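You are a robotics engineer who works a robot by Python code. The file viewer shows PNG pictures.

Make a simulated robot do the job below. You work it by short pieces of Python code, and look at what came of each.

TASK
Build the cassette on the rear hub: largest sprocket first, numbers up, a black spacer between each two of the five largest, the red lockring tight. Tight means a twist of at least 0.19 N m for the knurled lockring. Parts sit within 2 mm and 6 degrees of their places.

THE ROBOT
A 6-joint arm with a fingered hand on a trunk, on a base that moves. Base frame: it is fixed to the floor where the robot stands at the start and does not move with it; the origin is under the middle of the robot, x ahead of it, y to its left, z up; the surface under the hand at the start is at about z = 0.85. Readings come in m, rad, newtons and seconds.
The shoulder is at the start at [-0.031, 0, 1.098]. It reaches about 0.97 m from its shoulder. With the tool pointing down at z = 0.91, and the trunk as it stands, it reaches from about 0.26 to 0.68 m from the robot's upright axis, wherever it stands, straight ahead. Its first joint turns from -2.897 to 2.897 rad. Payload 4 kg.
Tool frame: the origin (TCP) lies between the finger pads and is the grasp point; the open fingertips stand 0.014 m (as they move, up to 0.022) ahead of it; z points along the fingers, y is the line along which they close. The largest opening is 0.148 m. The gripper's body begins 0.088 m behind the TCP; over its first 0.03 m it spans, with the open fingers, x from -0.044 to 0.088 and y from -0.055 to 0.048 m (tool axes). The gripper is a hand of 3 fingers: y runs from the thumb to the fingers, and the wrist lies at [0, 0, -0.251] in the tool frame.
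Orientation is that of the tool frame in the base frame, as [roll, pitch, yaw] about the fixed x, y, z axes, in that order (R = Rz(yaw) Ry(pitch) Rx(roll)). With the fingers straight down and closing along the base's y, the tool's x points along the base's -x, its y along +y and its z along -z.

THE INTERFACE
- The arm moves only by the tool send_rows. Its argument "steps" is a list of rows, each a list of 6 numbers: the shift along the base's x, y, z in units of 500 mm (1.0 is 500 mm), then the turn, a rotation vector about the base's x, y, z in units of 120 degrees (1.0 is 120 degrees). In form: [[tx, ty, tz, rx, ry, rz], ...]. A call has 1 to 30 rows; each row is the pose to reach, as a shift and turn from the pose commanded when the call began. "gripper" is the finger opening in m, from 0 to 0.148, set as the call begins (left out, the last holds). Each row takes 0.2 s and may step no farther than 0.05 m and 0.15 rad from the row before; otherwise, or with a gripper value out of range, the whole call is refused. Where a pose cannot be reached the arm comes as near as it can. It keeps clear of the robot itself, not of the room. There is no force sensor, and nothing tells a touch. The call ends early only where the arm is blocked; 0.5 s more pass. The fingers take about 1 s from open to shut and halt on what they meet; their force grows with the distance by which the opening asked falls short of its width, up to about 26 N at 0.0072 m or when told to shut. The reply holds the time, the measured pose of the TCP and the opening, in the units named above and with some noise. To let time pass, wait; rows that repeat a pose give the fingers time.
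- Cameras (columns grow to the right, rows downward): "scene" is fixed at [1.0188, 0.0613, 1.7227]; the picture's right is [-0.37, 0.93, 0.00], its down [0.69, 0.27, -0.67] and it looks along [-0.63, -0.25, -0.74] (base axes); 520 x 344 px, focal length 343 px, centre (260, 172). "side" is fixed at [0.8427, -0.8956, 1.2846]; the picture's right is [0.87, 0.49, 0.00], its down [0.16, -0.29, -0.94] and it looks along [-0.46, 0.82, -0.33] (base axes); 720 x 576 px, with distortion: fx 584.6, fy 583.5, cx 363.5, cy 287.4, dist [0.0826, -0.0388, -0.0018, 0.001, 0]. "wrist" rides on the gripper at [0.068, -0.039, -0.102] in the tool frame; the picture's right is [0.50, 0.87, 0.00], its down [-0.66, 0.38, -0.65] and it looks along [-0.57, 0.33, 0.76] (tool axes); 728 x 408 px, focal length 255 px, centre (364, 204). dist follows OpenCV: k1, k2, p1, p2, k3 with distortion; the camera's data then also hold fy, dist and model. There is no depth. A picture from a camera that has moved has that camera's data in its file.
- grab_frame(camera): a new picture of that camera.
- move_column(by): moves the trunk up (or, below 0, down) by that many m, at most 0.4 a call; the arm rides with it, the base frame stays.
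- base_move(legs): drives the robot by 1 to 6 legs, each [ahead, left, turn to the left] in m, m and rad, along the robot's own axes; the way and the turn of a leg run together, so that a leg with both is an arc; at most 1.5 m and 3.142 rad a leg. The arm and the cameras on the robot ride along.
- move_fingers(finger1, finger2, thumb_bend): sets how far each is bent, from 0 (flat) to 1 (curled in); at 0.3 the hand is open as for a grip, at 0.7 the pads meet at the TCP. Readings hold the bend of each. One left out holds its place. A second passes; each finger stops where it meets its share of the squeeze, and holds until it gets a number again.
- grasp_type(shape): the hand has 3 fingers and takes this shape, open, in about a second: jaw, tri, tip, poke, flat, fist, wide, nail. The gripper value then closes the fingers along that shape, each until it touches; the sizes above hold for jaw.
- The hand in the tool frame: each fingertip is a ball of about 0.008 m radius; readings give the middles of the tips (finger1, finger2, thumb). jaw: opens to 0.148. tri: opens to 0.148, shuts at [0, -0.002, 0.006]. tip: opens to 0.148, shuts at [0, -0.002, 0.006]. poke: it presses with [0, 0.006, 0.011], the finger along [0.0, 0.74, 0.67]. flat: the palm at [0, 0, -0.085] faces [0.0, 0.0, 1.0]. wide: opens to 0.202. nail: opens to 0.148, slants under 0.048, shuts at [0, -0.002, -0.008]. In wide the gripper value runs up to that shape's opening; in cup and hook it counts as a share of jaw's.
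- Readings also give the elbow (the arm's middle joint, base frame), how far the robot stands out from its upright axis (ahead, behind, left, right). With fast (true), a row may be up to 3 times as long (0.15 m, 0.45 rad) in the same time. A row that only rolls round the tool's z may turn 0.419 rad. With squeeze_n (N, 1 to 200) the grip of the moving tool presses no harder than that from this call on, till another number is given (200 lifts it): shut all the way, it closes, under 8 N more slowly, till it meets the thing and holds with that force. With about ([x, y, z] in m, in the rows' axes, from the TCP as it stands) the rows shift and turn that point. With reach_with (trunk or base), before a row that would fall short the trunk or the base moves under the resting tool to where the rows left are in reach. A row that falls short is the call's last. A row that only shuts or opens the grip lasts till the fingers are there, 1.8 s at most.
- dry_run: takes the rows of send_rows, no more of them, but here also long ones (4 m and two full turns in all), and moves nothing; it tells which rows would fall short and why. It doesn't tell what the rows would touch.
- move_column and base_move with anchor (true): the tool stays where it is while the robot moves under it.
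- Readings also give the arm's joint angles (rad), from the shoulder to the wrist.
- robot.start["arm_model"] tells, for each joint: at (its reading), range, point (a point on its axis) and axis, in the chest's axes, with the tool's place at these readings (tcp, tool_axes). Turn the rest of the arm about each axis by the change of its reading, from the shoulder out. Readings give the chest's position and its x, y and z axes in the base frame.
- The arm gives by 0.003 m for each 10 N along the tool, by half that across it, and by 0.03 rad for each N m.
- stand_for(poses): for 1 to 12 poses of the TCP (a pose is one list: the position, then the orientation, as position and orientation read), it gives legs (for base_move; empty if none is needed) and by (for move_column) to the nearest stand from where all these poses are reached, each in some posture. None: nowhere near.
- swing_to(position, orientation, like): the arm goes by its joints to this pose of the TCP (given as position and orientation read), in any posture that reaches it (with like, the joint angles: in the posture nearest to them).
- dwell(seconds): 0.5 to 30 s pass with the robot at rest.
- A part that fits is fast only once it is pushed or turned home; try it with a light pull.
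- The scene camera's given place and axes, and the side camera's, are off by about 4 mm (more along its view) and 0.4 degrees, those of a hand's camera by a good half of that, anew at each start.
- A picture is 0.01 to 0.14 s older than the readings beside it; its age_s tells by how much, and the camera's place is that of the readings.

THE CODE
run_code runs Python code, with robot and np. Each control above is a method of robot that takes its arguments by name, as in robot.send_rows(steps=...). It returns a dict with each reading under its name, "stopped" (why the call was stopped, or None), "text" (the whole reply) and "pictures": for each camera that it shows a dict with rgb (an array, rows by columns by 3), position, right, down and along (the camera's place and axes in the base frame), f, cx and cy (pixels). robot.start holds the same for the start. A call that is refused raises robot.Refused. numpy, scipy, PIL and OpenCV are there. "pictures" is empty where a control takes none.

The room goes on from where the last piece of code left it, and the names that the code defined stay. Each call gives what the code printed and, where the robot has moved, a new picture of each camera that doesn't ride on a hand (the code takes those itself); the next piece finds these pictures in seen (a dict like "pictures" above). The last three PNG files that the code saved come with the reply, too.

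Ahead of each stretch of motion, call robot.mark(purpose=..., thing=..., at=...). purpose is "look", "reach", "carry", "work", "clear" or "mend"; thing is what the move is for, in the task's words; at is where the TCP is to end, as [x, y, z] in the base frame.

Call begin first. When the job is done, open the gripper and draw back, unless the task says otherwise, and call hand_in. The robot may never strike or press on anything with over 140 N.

Request:
begin()

```text
The code runs in /workdir/runs/start0.
t: 0.0
position: [0.2971, -0.1757, 1.2154]
orientation: [3.141, 0.0, -3.141]
width: 0.1477
shape: jaw
bend: [0.3, 0.3, 0.3]
fingertips: [[0.071, 0.0414, 0.0057], [-0.071, 0.041, 0.0058], [0.0007, -0.0826, 0.0052]]
joint angles: [0.579, -0.169, 0.0, 1.737, 0.086, 1.445, -2.157]
elbow: [0.0069, 0.0111, 1.4717]
trunk travel left (down, up): [-0.25, 0.067]
robot x, y, heading: [-0.0027, 0.0023, -0.004]
stands out: [0.38, 0.293, 0.357, 0.266]
chest position: [-0.0603, 0.0006, 1.1029]
chest axes: [[0.988, 0.0, -0.1542], [0.0, 1.0, 0.0], [0.1542, 0.0, 0.988]]
at 0 s; pictures: scene, side
```

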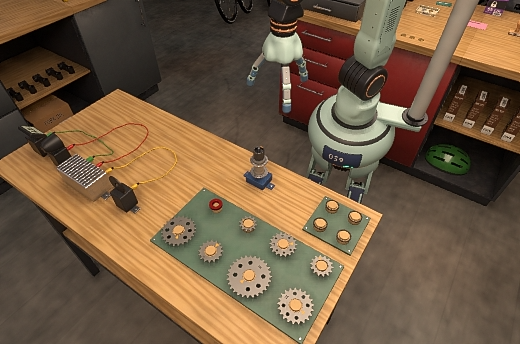

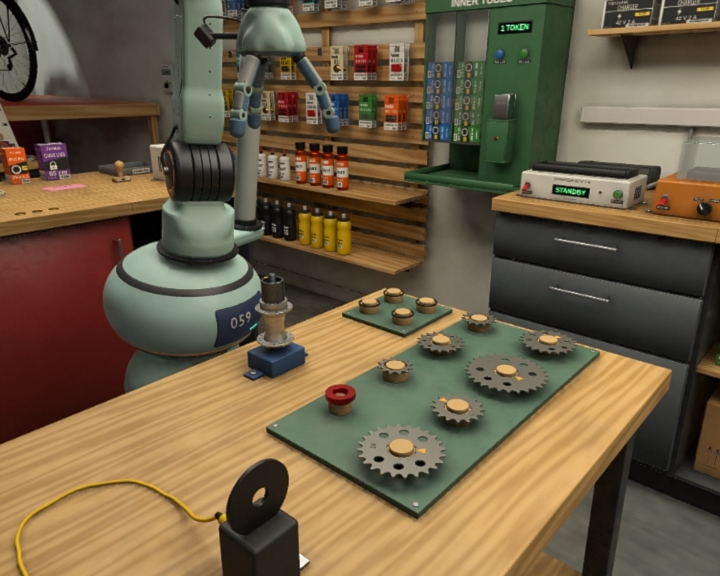

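```python
import numpy as np, cv2, os
from PIL import Image
print(os.getcwd())
st=robot.start
for k,v in st.items():
    if k!='pictures': print(k, v)
for k,p in st['pictures'].items():
    print(k,{a:(b if a!='rgb' else b.shape) for a,b in p.items()})
w=robot.grab_frame(camera='wrist')
print(w.keys(), w['text'])
for k,p in w['pictures'].items():
    print(k,{a:(b if a!='rgb' else b.shape) for a,b in p.items()})
def crop(rgb,box,s,name):
    im=Image.fromarray(rgb).crop(box); im=im.resize((int(im.width*s),int(im.height*s)),Image.LANCZOS); im.save(name)
crop(st['pictures']['scene']['rgb'],(140,130,390,344),5,'a.png')
crop(st['pictures']['side']['rgb'],(230,260,620,520),3.5,'b.png')
crop(w['pictures']['wrist']['rgb'],(0,0,728,408),2,'c.png')
```

```text
/workdir/runs/start0
stopped None
text t: 0.0
position: [0.2971, -0.1757, 1.2154]
orientation: [3.141, 0.0, -3.141]
width: 0.1477
shape: jaw
bend: [0.3, 0.3, 0.3]
fingertips: [[0.071, 0.0414, 0.0057], [-0.071, 0.041, 0.0058], [0.0007, -0.0826, 0.0052]]
joint angles: [0.579, -0.169, 0.0, 1.737, 0.086, 1.445, -2.157]
elbow: [0.0069, 0.0111, 1.4717]
trunk travel left (down, up): [-0.25, 0.067]
robot x, y, heading: [-0.0027, 0.0023, -0.004]
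stands out: [0.38, 0.293, 0.357, 0.266]
chest position: [-0.0603, 0.0006, 1.1029]
chest axes: [[0.988, 0.0, -0.1542], [0.0, 1.0, 0.0], [0.1542, 0.0, 0.988]]
t 0.0
position [0.2971, -0.1757, 1.2154]
orientation [3.141, 0.0, -3.141]
width 0.1477
shape jaw
bend [0.3, 0.3, 0.3]
fingertips [[0.071, 0.0414, 0.0057], [-0.071, 0.041, 0.0058], [0.0007, -0.0826, 0.0052]]
joint angles [0.579, -0.169, 0.0, 1.737, 0.086, 1.445, -2.157]
elbow [0.0069, 0.0111, 1.4717]
trunk travel left (down, up) [-0.25, 0.067]
robot x, y, heading [-0.0027, 0.0023, -0.004]
stands out [0.38, 0.293, 0.357, 0.266]
chest position [-0.0603, 0.0006, 1.1029]
chest axes [[0.988, 0.0, -0.1542], [0.0, 1.0, 0.0], [0.1542, 0.0, 0.988]]
arm_model {'at': [0.58032, -0.16895, 0.0, 1.73608, 0.08535, 1.44478, -2.15653], 'range': [[-2.86234, 2.86234], [-1.46608, 2.05949], [0.0, 0.0], [0.03491, 2.56563], [-2.86234, 2.86234], [-2.00713, 2.00713], [-3.00197, 3.00197]], 'point': [[0.03, 0.0, -0.1675], [0.03, 0.0, 0.0], [0.0142, 0.0104, 0.1107], [0.0087, 0.014, 0.3755], [0.1011, -0.0466, 0.4139], [0.2976, -0.1754, 0.4148], [0.3084, -0.1755, 0.3456]], 'axis': [[0.0, 0.0, -1.0], [0.5483, 0.8363, 0.0], [0.0, 0.0, 0.0], [0.5483, 0.8363, 0.0], [0.8363, -0.5483, 0.0037], [0.546, 0.8334, 0.0853], [0.1545, -0.0001, -0.988]], 'slides': [False, False, False, False, False, False, False], 'tcp': [0.3363, -0.1755, 0.1671], 'tool_axes': [[-0.988, -0.0001, -0.1545], [-0.0001, 1.0, -0.0001], [0.1545, -0.0001, -0.988]]}
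scene {'position': array([1.0188, 0.0613, 1.7227]), 'right': array([-0.3687,  0.9296,  0.    ]), 'down': array([ 0.687 ,  0.2725, -0.6736]), 'along': array([-0.6262, -0.2483, -0.7391]), 'f': 342.7, 'cx': 260.0, 'cy': 172.0, 'age_s': 0.079, 'rgb': (344, 520, 3)}
wrist {'position': array([ 0.2298, -0.2141,  1.3174]), 'right': array([-4.993e-01,  8.664e-01,  2.000e-04]), 'down': array([0.6545, 0.377 , 0.6554]), 'along': array([ 0.5678,  0.3274, -0.7553]), 'f': 254.8, 'cx': 364.0, 'cy': 204.0, 'age_s': 0.042, 'rgb': (408, 728, 3)}
side {'position': array([ 0.8427, -0.8956,  1.2846]), 'right': array([0.8742, 0.4856, 0.    ]), 'down': array([ 0.1613, -0.2903, -0.9432]), 'along': array([-0.458 ,  0.8246, -0.3321]), 'f': 584.6, 'cx': 363.5, 'cy': 287.4, 'fy': 583.5, 'dist': array([ 0.0826, -0.0388, -0.0018,  0.001 ,  0.    ]), 'model': 'radial', 'age_s': 0.086, 'rgb': (576, 720, 3)}
dict_keys(['stopped', 'text', 'taken', 'pictures']) taken
wrist {'position': array([ 0.2298, -0.2141,  1.3174]), 'right': array([-4.993e-01,  8.664e-01,  2.000e-04]), 'down': array([0.6545, 0.377 , 0.6554]), 'along': array([ 0.5678,  0.3274, -0.7553]), 'f': 254.8, 'cx': 364.0, 'cy': 204.0, 'age_s': 0.042, 'rgb': (408, 728, 3)}
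at 0 s; pictures: a.png, b.png, c.png
```

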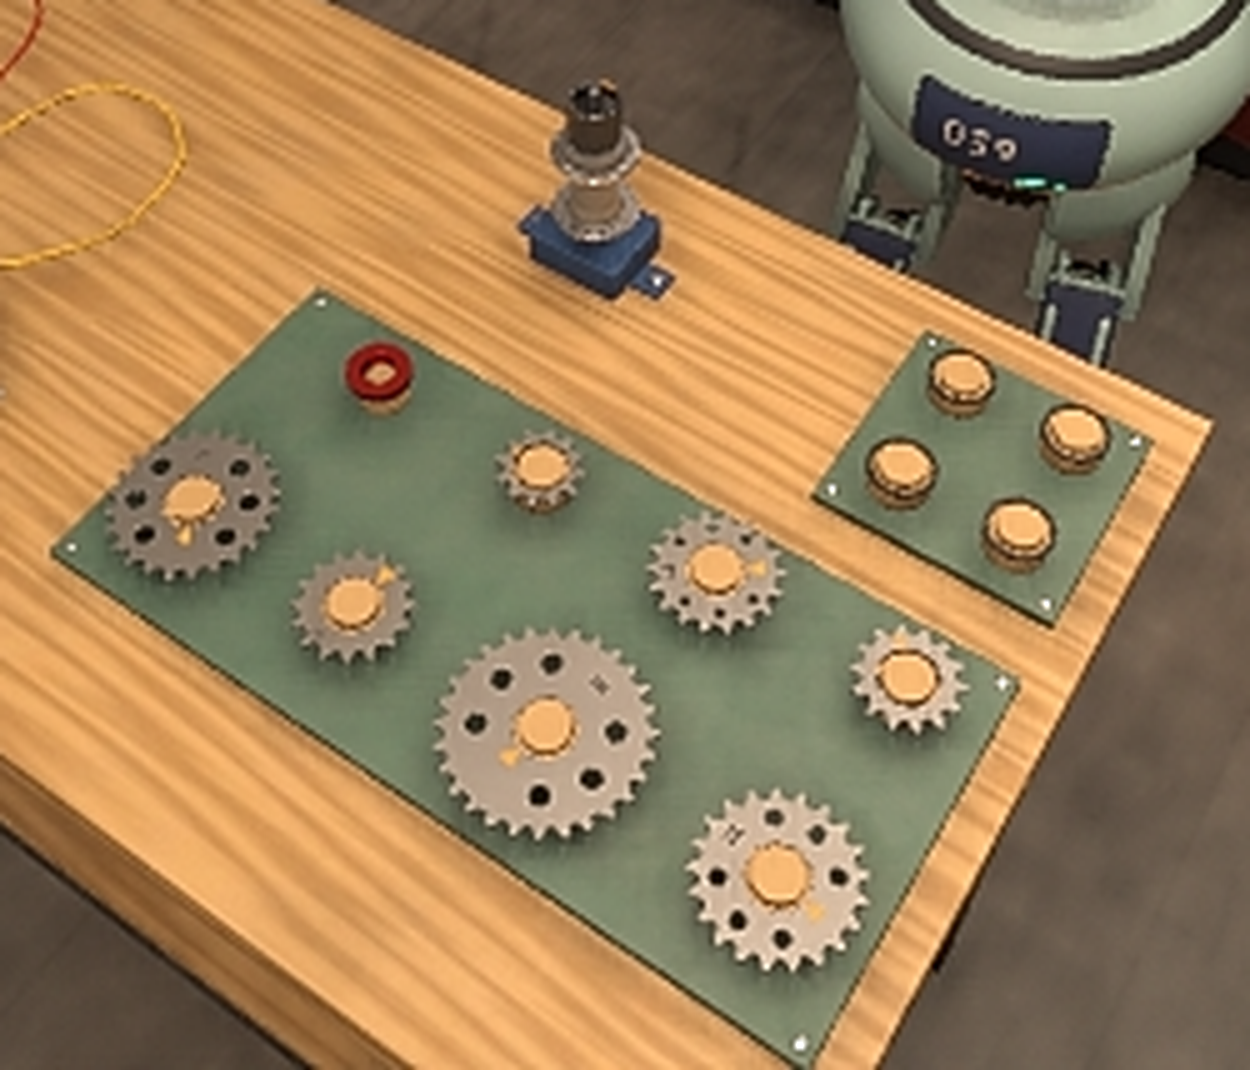

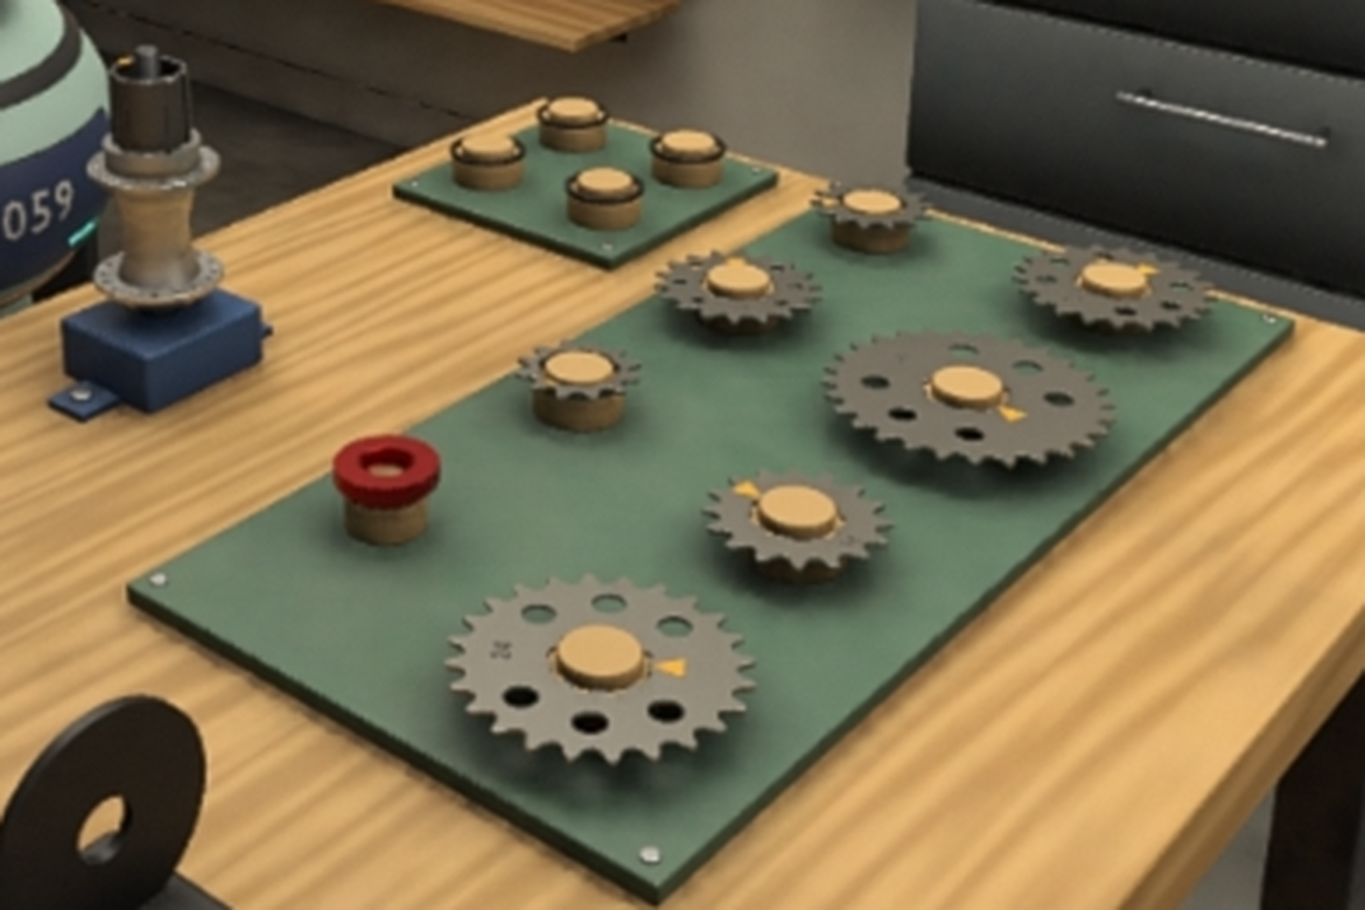

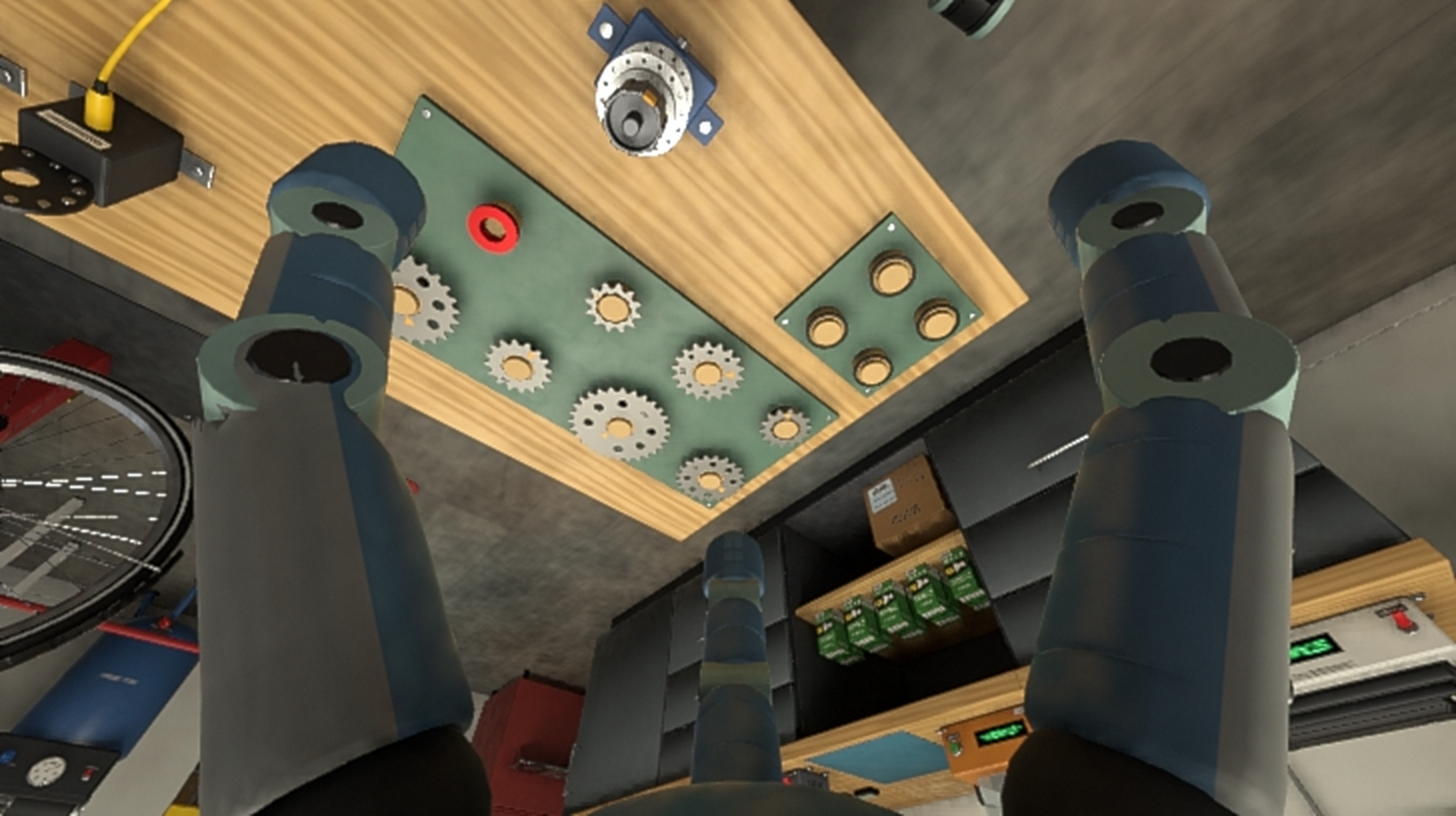

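```python
from scipy.spatial.transform import Rotation as Rot
from scipy.optimize import least_squares
def grab(cam,n=1):
    acc=None
    ps=[]
    for i in range(n):
        p=robot.grab_frame(camera=cam)['pictures'][cam]
        ps.append(p)
    q=dict(ps[-1]); q['rgb']=np.clip(np.mean([p['rgb'].astype(float) for p in ps],0)+.5,0,255).astype(np.uint8)
    for k in ['position','right','down','along']:
        q[k]=np.mean([p[k] for p in ps],0)
    q['all']=ps
    return q
S0=grab('scene',8); D0=grab('side',8); W0=grab('wrist',8)
print([np.abs(S0['all'][0]['rgb'].astype(float)-p['rgb']).mean() for p in S0['all']])
print([p['position'] for p in W0['all']])
def crop(rgb,box,s,name,grid=0,gamma=1.0):
    im=Image.fromarray((255*(rgb/255.)**gamma).astype(np.uint8)).crop(box); im=im.resize((int(im.width*s),int(im.height*s)),Image.BICUBIC)
    a=np.array(im)
    if grid:
        for x in range(int(np.ceil(box[0]/grid)*grid),box[2],grid):
            X=int((x-box[0])*s); cv2.line(a,(X,0),(X,8),(0,255,255),1); cv2.putText(a,str(x),(X+2,20),0,0.4,(0,255,255),1)
        for y in range(int(np.ceil(box[1]/grid)*grid),box[3],grid):
            Y=int((y-box[1])*s); cv2.line(a,(0,Y),(8,Y),(0,255,255),1); cv2.putText(a,str(y),(10,Y+4),0,0.4,(0,255,255),1)
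    if name: Image.fromarray(a).save(name)
    return a
crop(S0['rgb'],(235,138,285,198),16,'a.png',10,0.7)
crop(D0['rgb'],(238,265,318,385),9,'b.png',10,0.7)
crop(W0['rgb'],(280,0,370,90),11,'c.png',10,0.8)
```

```text
[np.float64(0.0), np.float64(0.824865831842576), np.float64(0.8244260584376863), np.float64(0.8210122242098986), np.float64(0.8240738670244484), np.float64(0.8236694991055457), np.float64(0.8249180083482409), np.float64(0.8223296809779368)]
[array([ 0.2298, -0.2141,  1.3174]), array([ 0.2298, -0.2141,  1.3174]), array([ 0.2298, -0.2141,  1.3174]), array([ 0.2298, -0.2141,  1.3174]), array([ 0.2298, -0.2141,  1.3174]), array([ 0.2298, -0.2141,  1.3174]), array([ 0.2298, -0.2141,  1.3174]), array([ 0.2298, -0.2141,  1.3174])]
at 0 s; pictures: a.png, b.png, c.png
```

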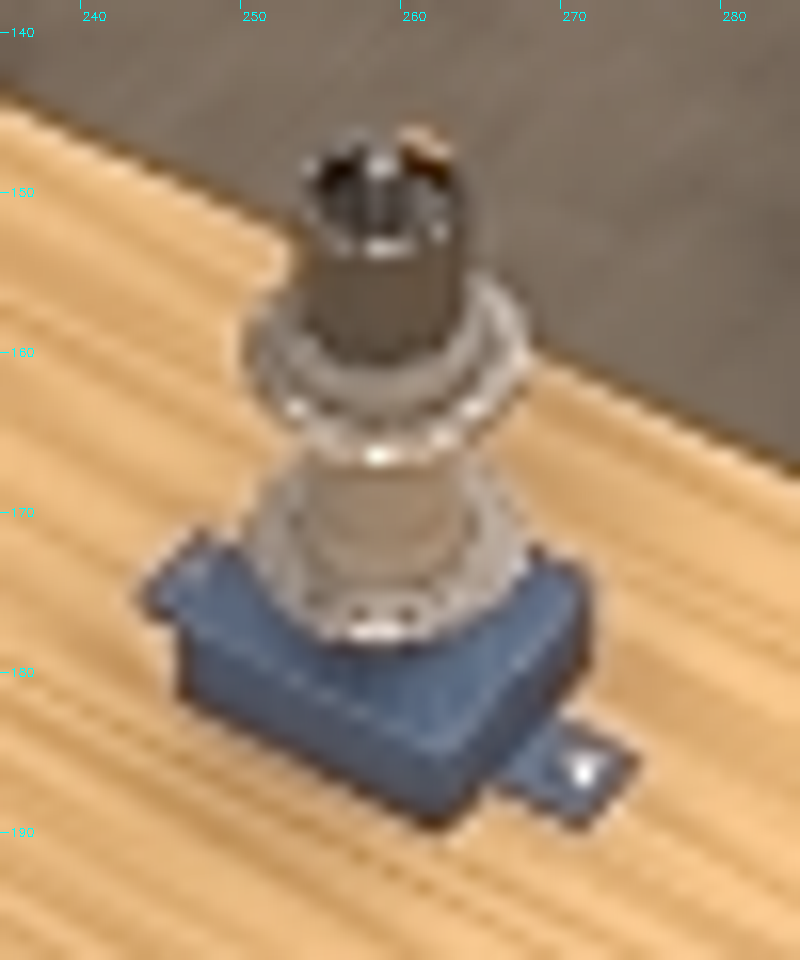

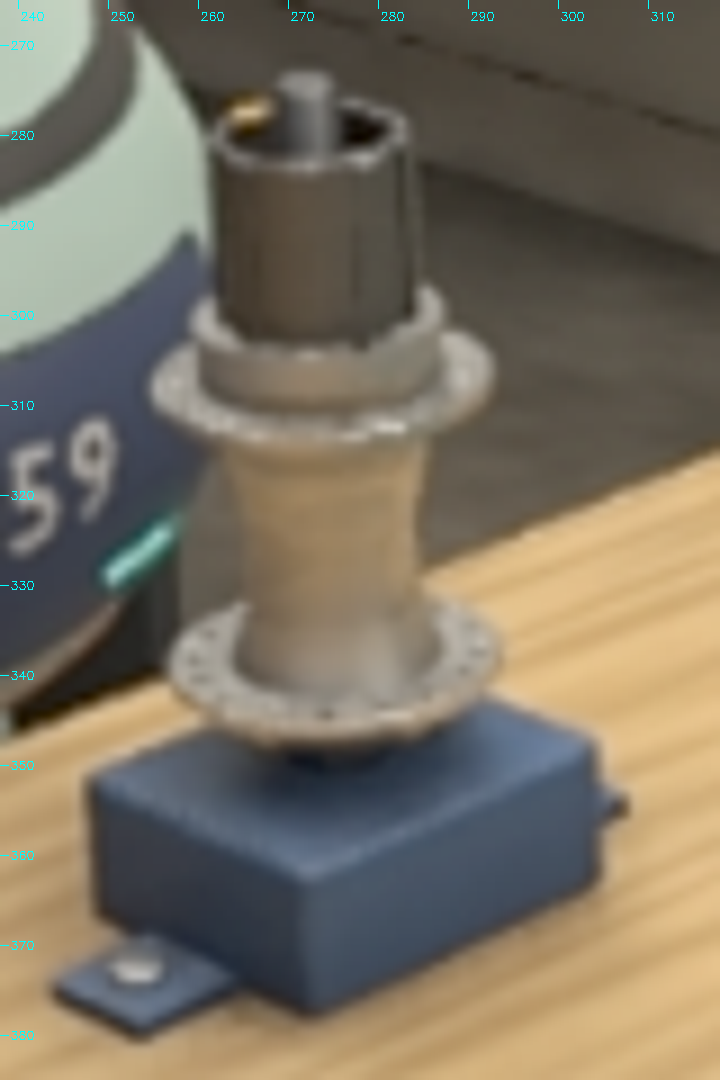

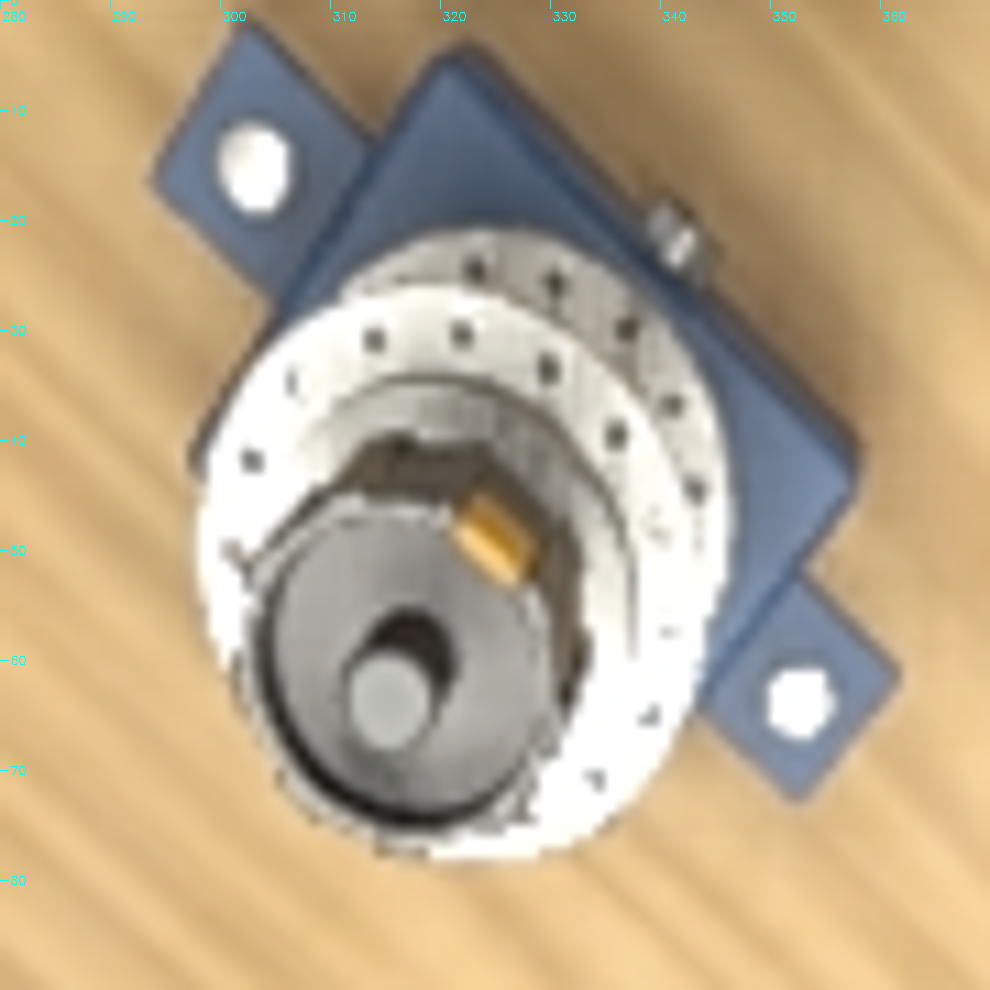

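```python
def proj(p,X):
    X=np.atleast_2d(X)-p['position']
    x=X@p['right']; y=X@p['down']; z=X@p['along']
    x=x/z; y=y/z
    if 'dist' in p:
        k1,k2,p1,p2,k3=p['dist']; r2=x*x+y*y; c=1+k1*r2+k2*r2**2+k3*r2**3
        x,y=x*c+2*p1*x*y+p2*(r2+2*x*x), y*c+p1*(r2+2*y*y)+2*p2*x*y
    return np.stack([p['cx']+p['f']*x,p['cy']+p.get('fy',p['f'])*y],-1)
def ray(p,uv):
    uv=np.atleast_2d(np.array(uv,float))
    x=(uv[:,0]-p['cx'])/p['f']; y=(uv[:,1]-p['cy'])/p.get('fy',p['f'])
    if 'dist' in p:
        q=cv2.undistortPoints(np.stack([x,y],-1)[:,None],np.eye(3),np.array(p['dist']))[:,0]; x,y=q[:,0],q[:,1]
    d=x[:,None]*p['right']+y[:,None]*p['down']+p['along']
    return d/np.linalg.norm(d,axis=1,keepdims=True)
def onz(p,uv,z):
    d=ray(p,uv); t=(z-p['position'][2])/d[:,2]
    return np.squeeze(p['position']+d*t[:,None])
def tri(obs):
    A=np.zeros((3,3));b=np.zeros(3)
    for p,uv in obs:
        d=ray(p,uv)[0]; M=np.eye(3)-np.outer(d,d); A+=M; b+=M@p['position']
    X=np.linalg.solve(A,b)
    return X,[np.round(proj(p,X)[0]-uv,2) for p,uv in obs]
def ortho(p,c,half,z,res=0.0002,interp=cv2.INTER_CUBIC):
    # top view: picture up=+x, left=+y
    hx,hy=(half,half) if np.isscalar(half) else half
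    nx=int(round(2*hx/res)); ny=int(round(2*hy/res))
    xs=c[0]+hx-(np.arange(nx)+.5)*res; ys=c[1]+hy-(np.arange(ny)+.5)*res
    X,Y=np.meshgrid(xs,ys,indexing='ij')
    uv=proj(p,np.stack([X.ravel(),Y.ravel(),np.full(X.size,z)],-1)).reshape(nx,ny,2).astype(np.float32)-0.5
    return cv2.remap(p['rgb'],uv[...,0],uv[...,1],interp)
crop(S0['rgb'],(145,180,375,344),6,'a.png',10)
crop(D0['rgb'],(260,280,610,520),4,'b.png',10)
crop(W0['rgb'],(185,40,500,265),4.5,'c.png',10)
print(tri([(S0,(258.8,148.3)),(D0,(272,274.3)),(W0,(315.4,63.6))]))
```

```text
(array([ 0.31443608, -0.22419056,  1.00440216]), [array([-0.67, -1.88]), array([2.04, 2.66]), array([2.32, 1.25])])
at 0 s; pictures: a.png, b.png, c.png
```

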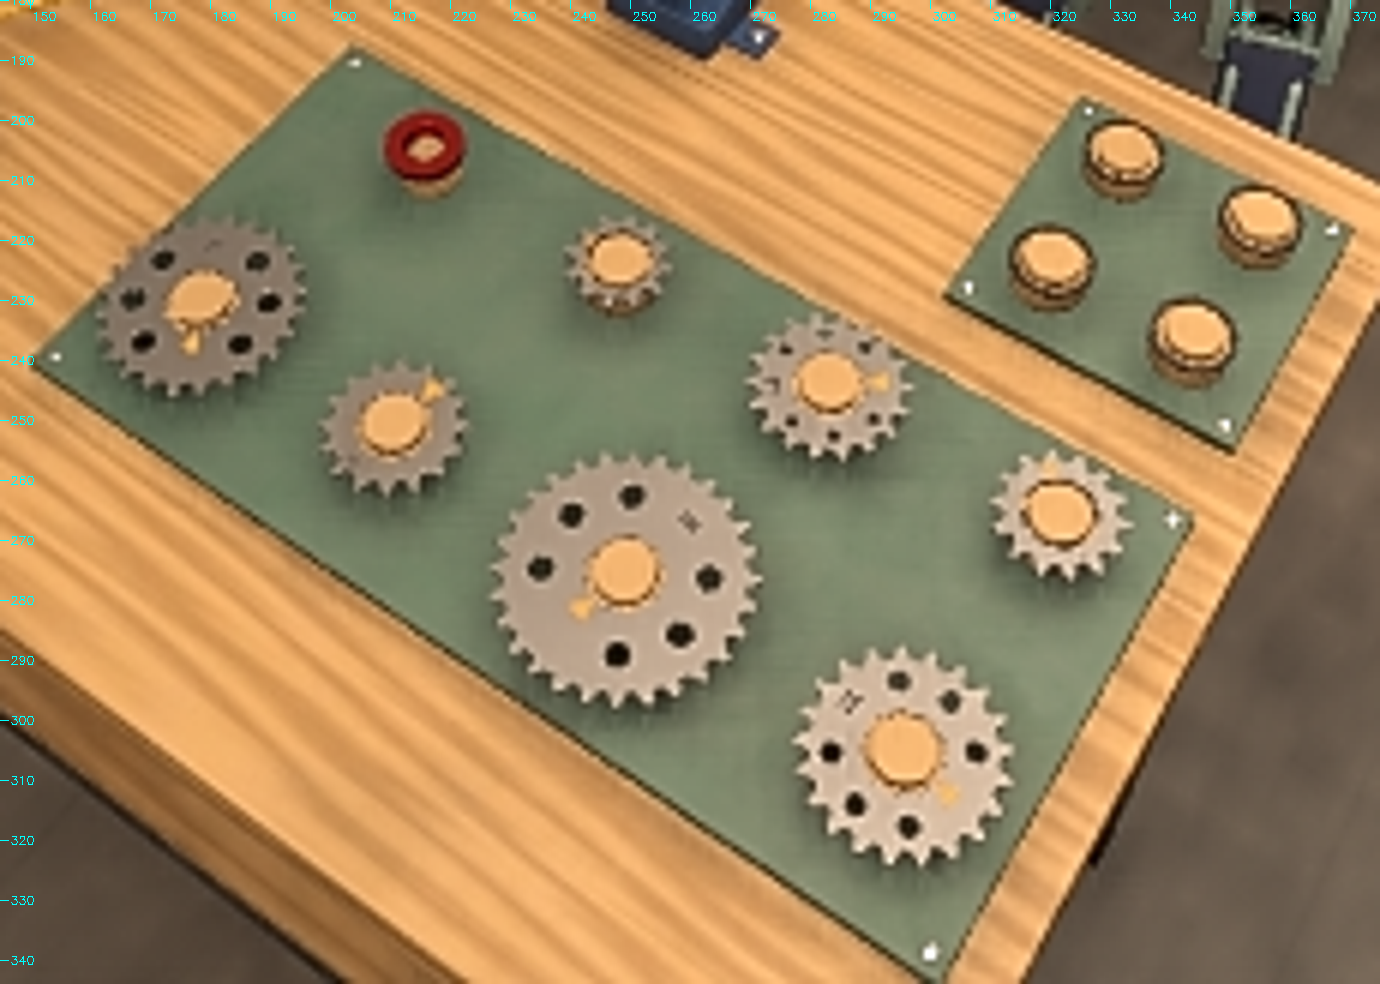

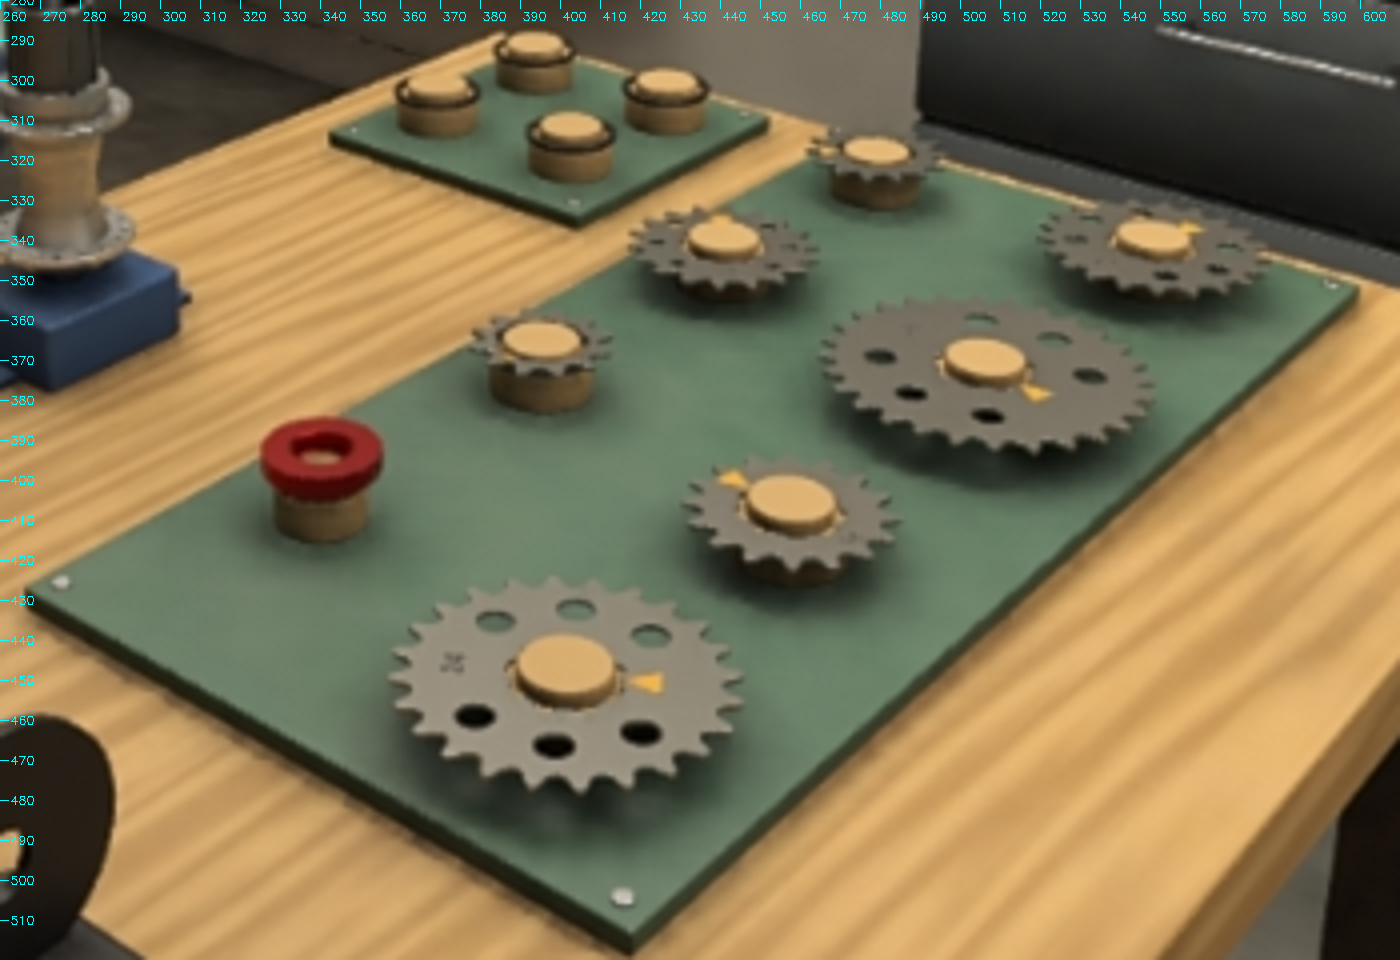

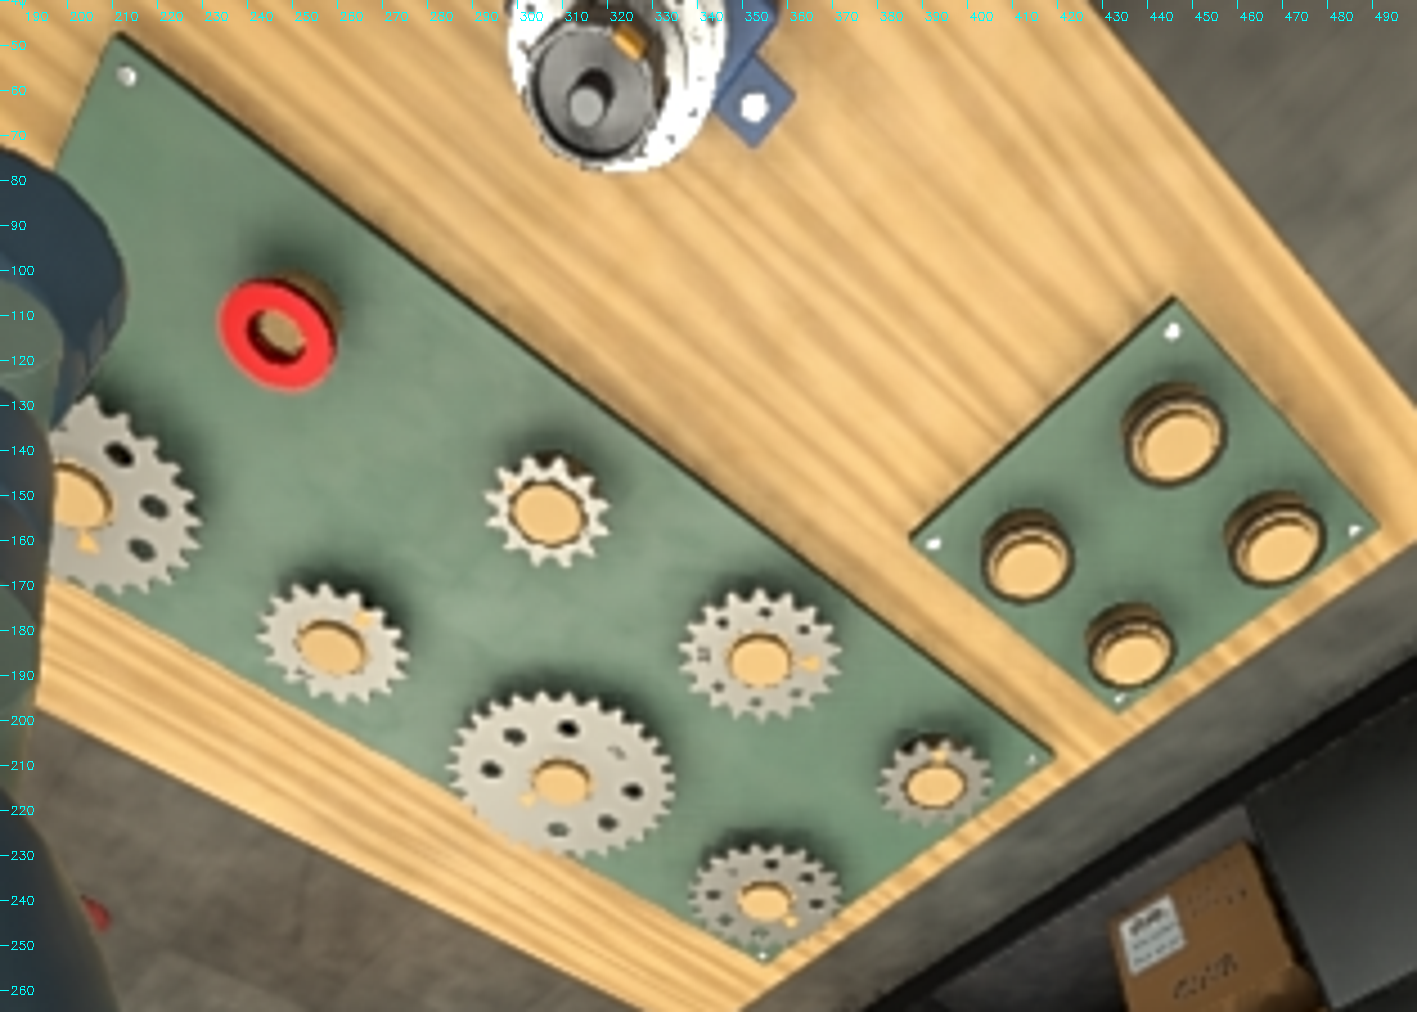

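```python
def s_(x,y): return (145+x/6,180+y/6)
def d_(x,y): return (260+x/4,280+y/4)
def w_(x,y): return (185+x/4.5,40+y/4.5)
OBS={
'b1':dict(S=s_(355,62),D=d_(61,582),W=w_(127,75)),
'b2':dict(S=s_(56,357),D=d_(623,897)),
'b3':dict(S=s_(930,952),D=d_(1332,285),W=w_(762,955)),
'b4':dict(S=s_(1173,519),W=w_(1032,759)),
'c1':dict(S=s_(1089,111),D=d_(353,130),W=w_(1172,331)),
'c2':dict(S=s_(968,287),D=d_(573,203),W=w_(934,543)),
'c3':dict(S=s_(1225,425),D=d_(745,115),W=w_(1119,698)),
'c4':dict(S=s_(1332,229),W=w_(1355,530)),
'h1':dict(D=(238+138/9,265+968/9),W=(280+254/11,168/11)),
'h2':dict(S=(235+583/16,138+768/16),W=(280+800/11,703/11)),
'axle':dict(S=(258.8,148.3),D=(272,274.3),W=(315.4,63.6)),
'p28':dict(S=s_(624,569),D=d_(985,358),W=w_(560,783)),
'p24':dict(S=s_(201,296),D=d_(566,663)),
'p21':dict(S=s_(904,748),D=d_(1152,236),W=w_(765,903)),
'p18':dict(S=s_(828,380),D=d_(724,238),W=w_(759,661)),
'p16':dict(S=s_(392,421),D=d_(791,499),W=w_(330,649)),
'p14':dict(S=s_(1060,513),D=d_(876,151),W=w_(935,788)),
'p12':dict(S=s_(619,259),D=d_(541,340),W=w_(546,514)),
'lock':dict(S=s_(425,144),D=d_(321,447),W=w_(276,336)),
'sA':dict(S=s_(1124,150),D=d_(438,85),W=w_(1174,445)),
'sB':dict(S=s_(1052,257),D=d_(571,125),W=w_(1025,567)),
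'sC':dict(S=s_(1194,330),D=d_(666,81),W=w_(1131,655)),
'sD':dict(S=s_(1261,216),D=d_(535,43),W=w_(1276,548)),
}
def adj(p,v):
    # v: shift and small turn in the camera's own axes
    A=np.stack([p['right'],p['down'],p['along']],1)
    U,_,Vt=np.linalg.svd(A); A=U@Vt
    q=dict(p); q['position']=p['position']+A@v[:3]; B=A@Rot.from_rotvec(v[3:6]).as_matrix()
    q['right'],q['down'],q['along']=B.T
    return q
names=list(OBS)
raw=dict(S=S0,D=D0,W=W0)
X0=np.array([tri([(raw[c],np.array(uv)) for c,uv in OBS[n].items()])[0] for n in names])
def res(x):
    cams={c:adj(raw[c],x[6*i:6*i+6]) for i,c in enumerate('SDW')}
    X=x[18:].reshape(-1,3); r=[]
    for n,P in zip(names,X):
        for c,uv in OBS[n].items(): r+=list((proj(cams[c],P)[0]-uv)/0.25)
    for i,k in enumerate([1,1,.55]):
        r+=list(x[6*i:6*i+3]/(np.array([.003,.003,.005])*k))+list(x[6*i+3:6*i+6]/(np.radians(.3)*k))
    P=dict(zip(names,X))
    for g in [['b1','b2','b3','b4','c1','c2','c3','c4'],['p28','p24','p21','p18','p16','p14','p12'],['sA','sB','sC','sD'],['h1','h2']]:
        z=np.array([P[n][2] for n in g]); r+=list((z-z.mean())/0.0003)
    return np.array(r)
sol=least_squares(res,np.r_[np.zeros(18),X0.ravel()],x_scale=0.001)
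print(sol.cost, len(sol.fun), len(sol.x))
CAL={c:sol.x[6*i:6*i+6] for i,c in enumerate('SDW')}
for c in CAL: print(c,np.round(CAL[c][:3]*1000,1),np.round(np.degrees(CAL[c][3:]),2))
PT=dict(zip(names,sol.x[18:].reshape(-1,3)))
cams={c:adj(raw[c],CAL[c]) for c in 'SDW'}
for n in names: print(n,np.round(PT[n],4),[np.round(proj(cams[c],PT[n])[0]-uv,1).tolist() for c,uv in OBS[n].items()])
```

```text
28.169507035213137 165 87
S [ 0.2 -0.8 -3.3] [ 0.2  -0.31 -0.09]
D [-0.8  1.2  3.4] [-0.34  0.13  0.01]
W [-0.3  0.2  0.2] [ 0.01 -0.02  0.02]
b1 [ 0.4259 -0.3774  0.8586] [[-0.1, -0.2], [0.1, 0.1], [0.1, -0.1]]
b2 [ 0.644  -0.4239  0.8585] [[-0.1, -0.2], [0.0, -0.0]]
b3 [0.7459 0.0512 0.8586] [[-0.1, -0.0], [0.1, -0.0], [0.1, -0.1]]
b4 [0.5273 0.0981 0.8585] [[-0.2, -0.0], [0.2, 0.1]]
c1 [0.3117 0.0038 0.8584] [[-0.0, 0.2], [0.1, -0.5], [-0.1, -0.2]]
c2 [ 0.4417 -0.0242  0.8585] [[0.0, 0.0], [0.2, -0.2], [-0.1, -0.3]]
c3 [0.4704 0.1103 0.8586] [[-0.1, -0.1], [0.2, 0.1], [0.1, -0.2]]
c4 [0.34   0.1385 0.8587] [[0.3, 0.2], [-0.2, -0.3]]
h1 [ 0.3054 -0.2735  0.8557] [[-0.0, 0.0], [0.0, 0.0]]
h2 [ 0.3252 -0.1803  0.8557] [[-0.3, -0.0], [0.1, 0.0]]
axle [ 0.3153 -0.2272  1.0028] [[0.1, -0.1], [0.1, 0.0], [-0.1, -0.1]]
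p28 [ 0.6515 -0.1201  0.8789] [[-0.0, 0.0], [-0.1, 0.1], [0.0, 0.2]]
p24 [ 0.5991 -0.3652  0.879 ] [[0.0, 0.3], [-0.1, 0.0]]
p21 [0.6805 0.018  0.8789] [[0.1, -0.1], [0.1, -0.0], [-0.0, -0.1]]
p18 [ 0.5292 -0.0681  0.8788] [[0.1, 0.1], [-0.2, -0.2], [-0.2, 0.2]]
p16 [ 0.6244 -0.2478  0.8789] [[0.2, 0.1], [-0.1, 0.1], [-0.1, 0.2]]
p14 [0.5545 0.0507 0.879 ] [[0.1, -0.0], [0.3, -0.1], [-0.1, -0.5]]
p12 [ 0.504  -0.186   0.8789] [[-0.1, 0.2], [0.1, -0.2], [-0.0, -0.2]]
lock [ 0.4794 -0.3041  0.8858] [[-0.0, -0.1], [-0.1, 0.1], [0.0, 0.1]]
sA [0.3446 0.0281 0.8786] [[0.0, -0.2], [-0.1, 0.0], [-0.0, 0.2]]
sB [0.423  0.0109 0.8788] [[-0.1, -0.0], [-0.1, 0.3], [0.2, 0.2]]
sC [0.438  0.0849 0.8786] [[-0.0, -0.1], [-0.3, 0.2], [0.0, 0.4]]
sD [0.3599 0.1014 0.8787] [[-0.0, -0.1], [-0.2, 0.3], [0.1, 0.4]]
at 0 s; pictures: none, as the robot has not moved
```

```python
SP=['p28','p24','p21','p18','p16','p14','p12']
def tile(ims,n):
    h,w=ims[0].shape[:2]
    ims=ims+[np.zeros_like(ims[0])]*((-len(ims))%n)
    return np.vstack([np.hstack(ims[i:i+n]) for i in range(0,len(ims),n)])
def save(a,name): Image.fromarray(a).save(name)
def rings(a,res,rs,col=(0,255,255)):
    a=a.copy(); h,w=a.shape[:2]
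    for r in rs: cv2.circle(a,(int((w/2-.5)*16),int((h/2-.5)*16)),int(r/res*16),col,1,cv2.LINE_AA,4)
    return a
ims=[]
for c in 'SDW':
    for n in SP[:4]: ims.append(ortho(cams[c],PT[n],0.068,0.8745,0.00036))
save(tile(ims,4),'a.png')
ims=[]
for c in 'SDW':
    for n in SP[4:]+['sB']: ims.append(ortho(cams[c],PT[n],0.04,0.8765,0.00022))
save(tile(ims,4),'b.png')
crop(D0['rgb'],(315,325,475,425),9,'c.png',10,0.8)
```

```text
at 0 s; pictures: a.png, b.png, c.png
```

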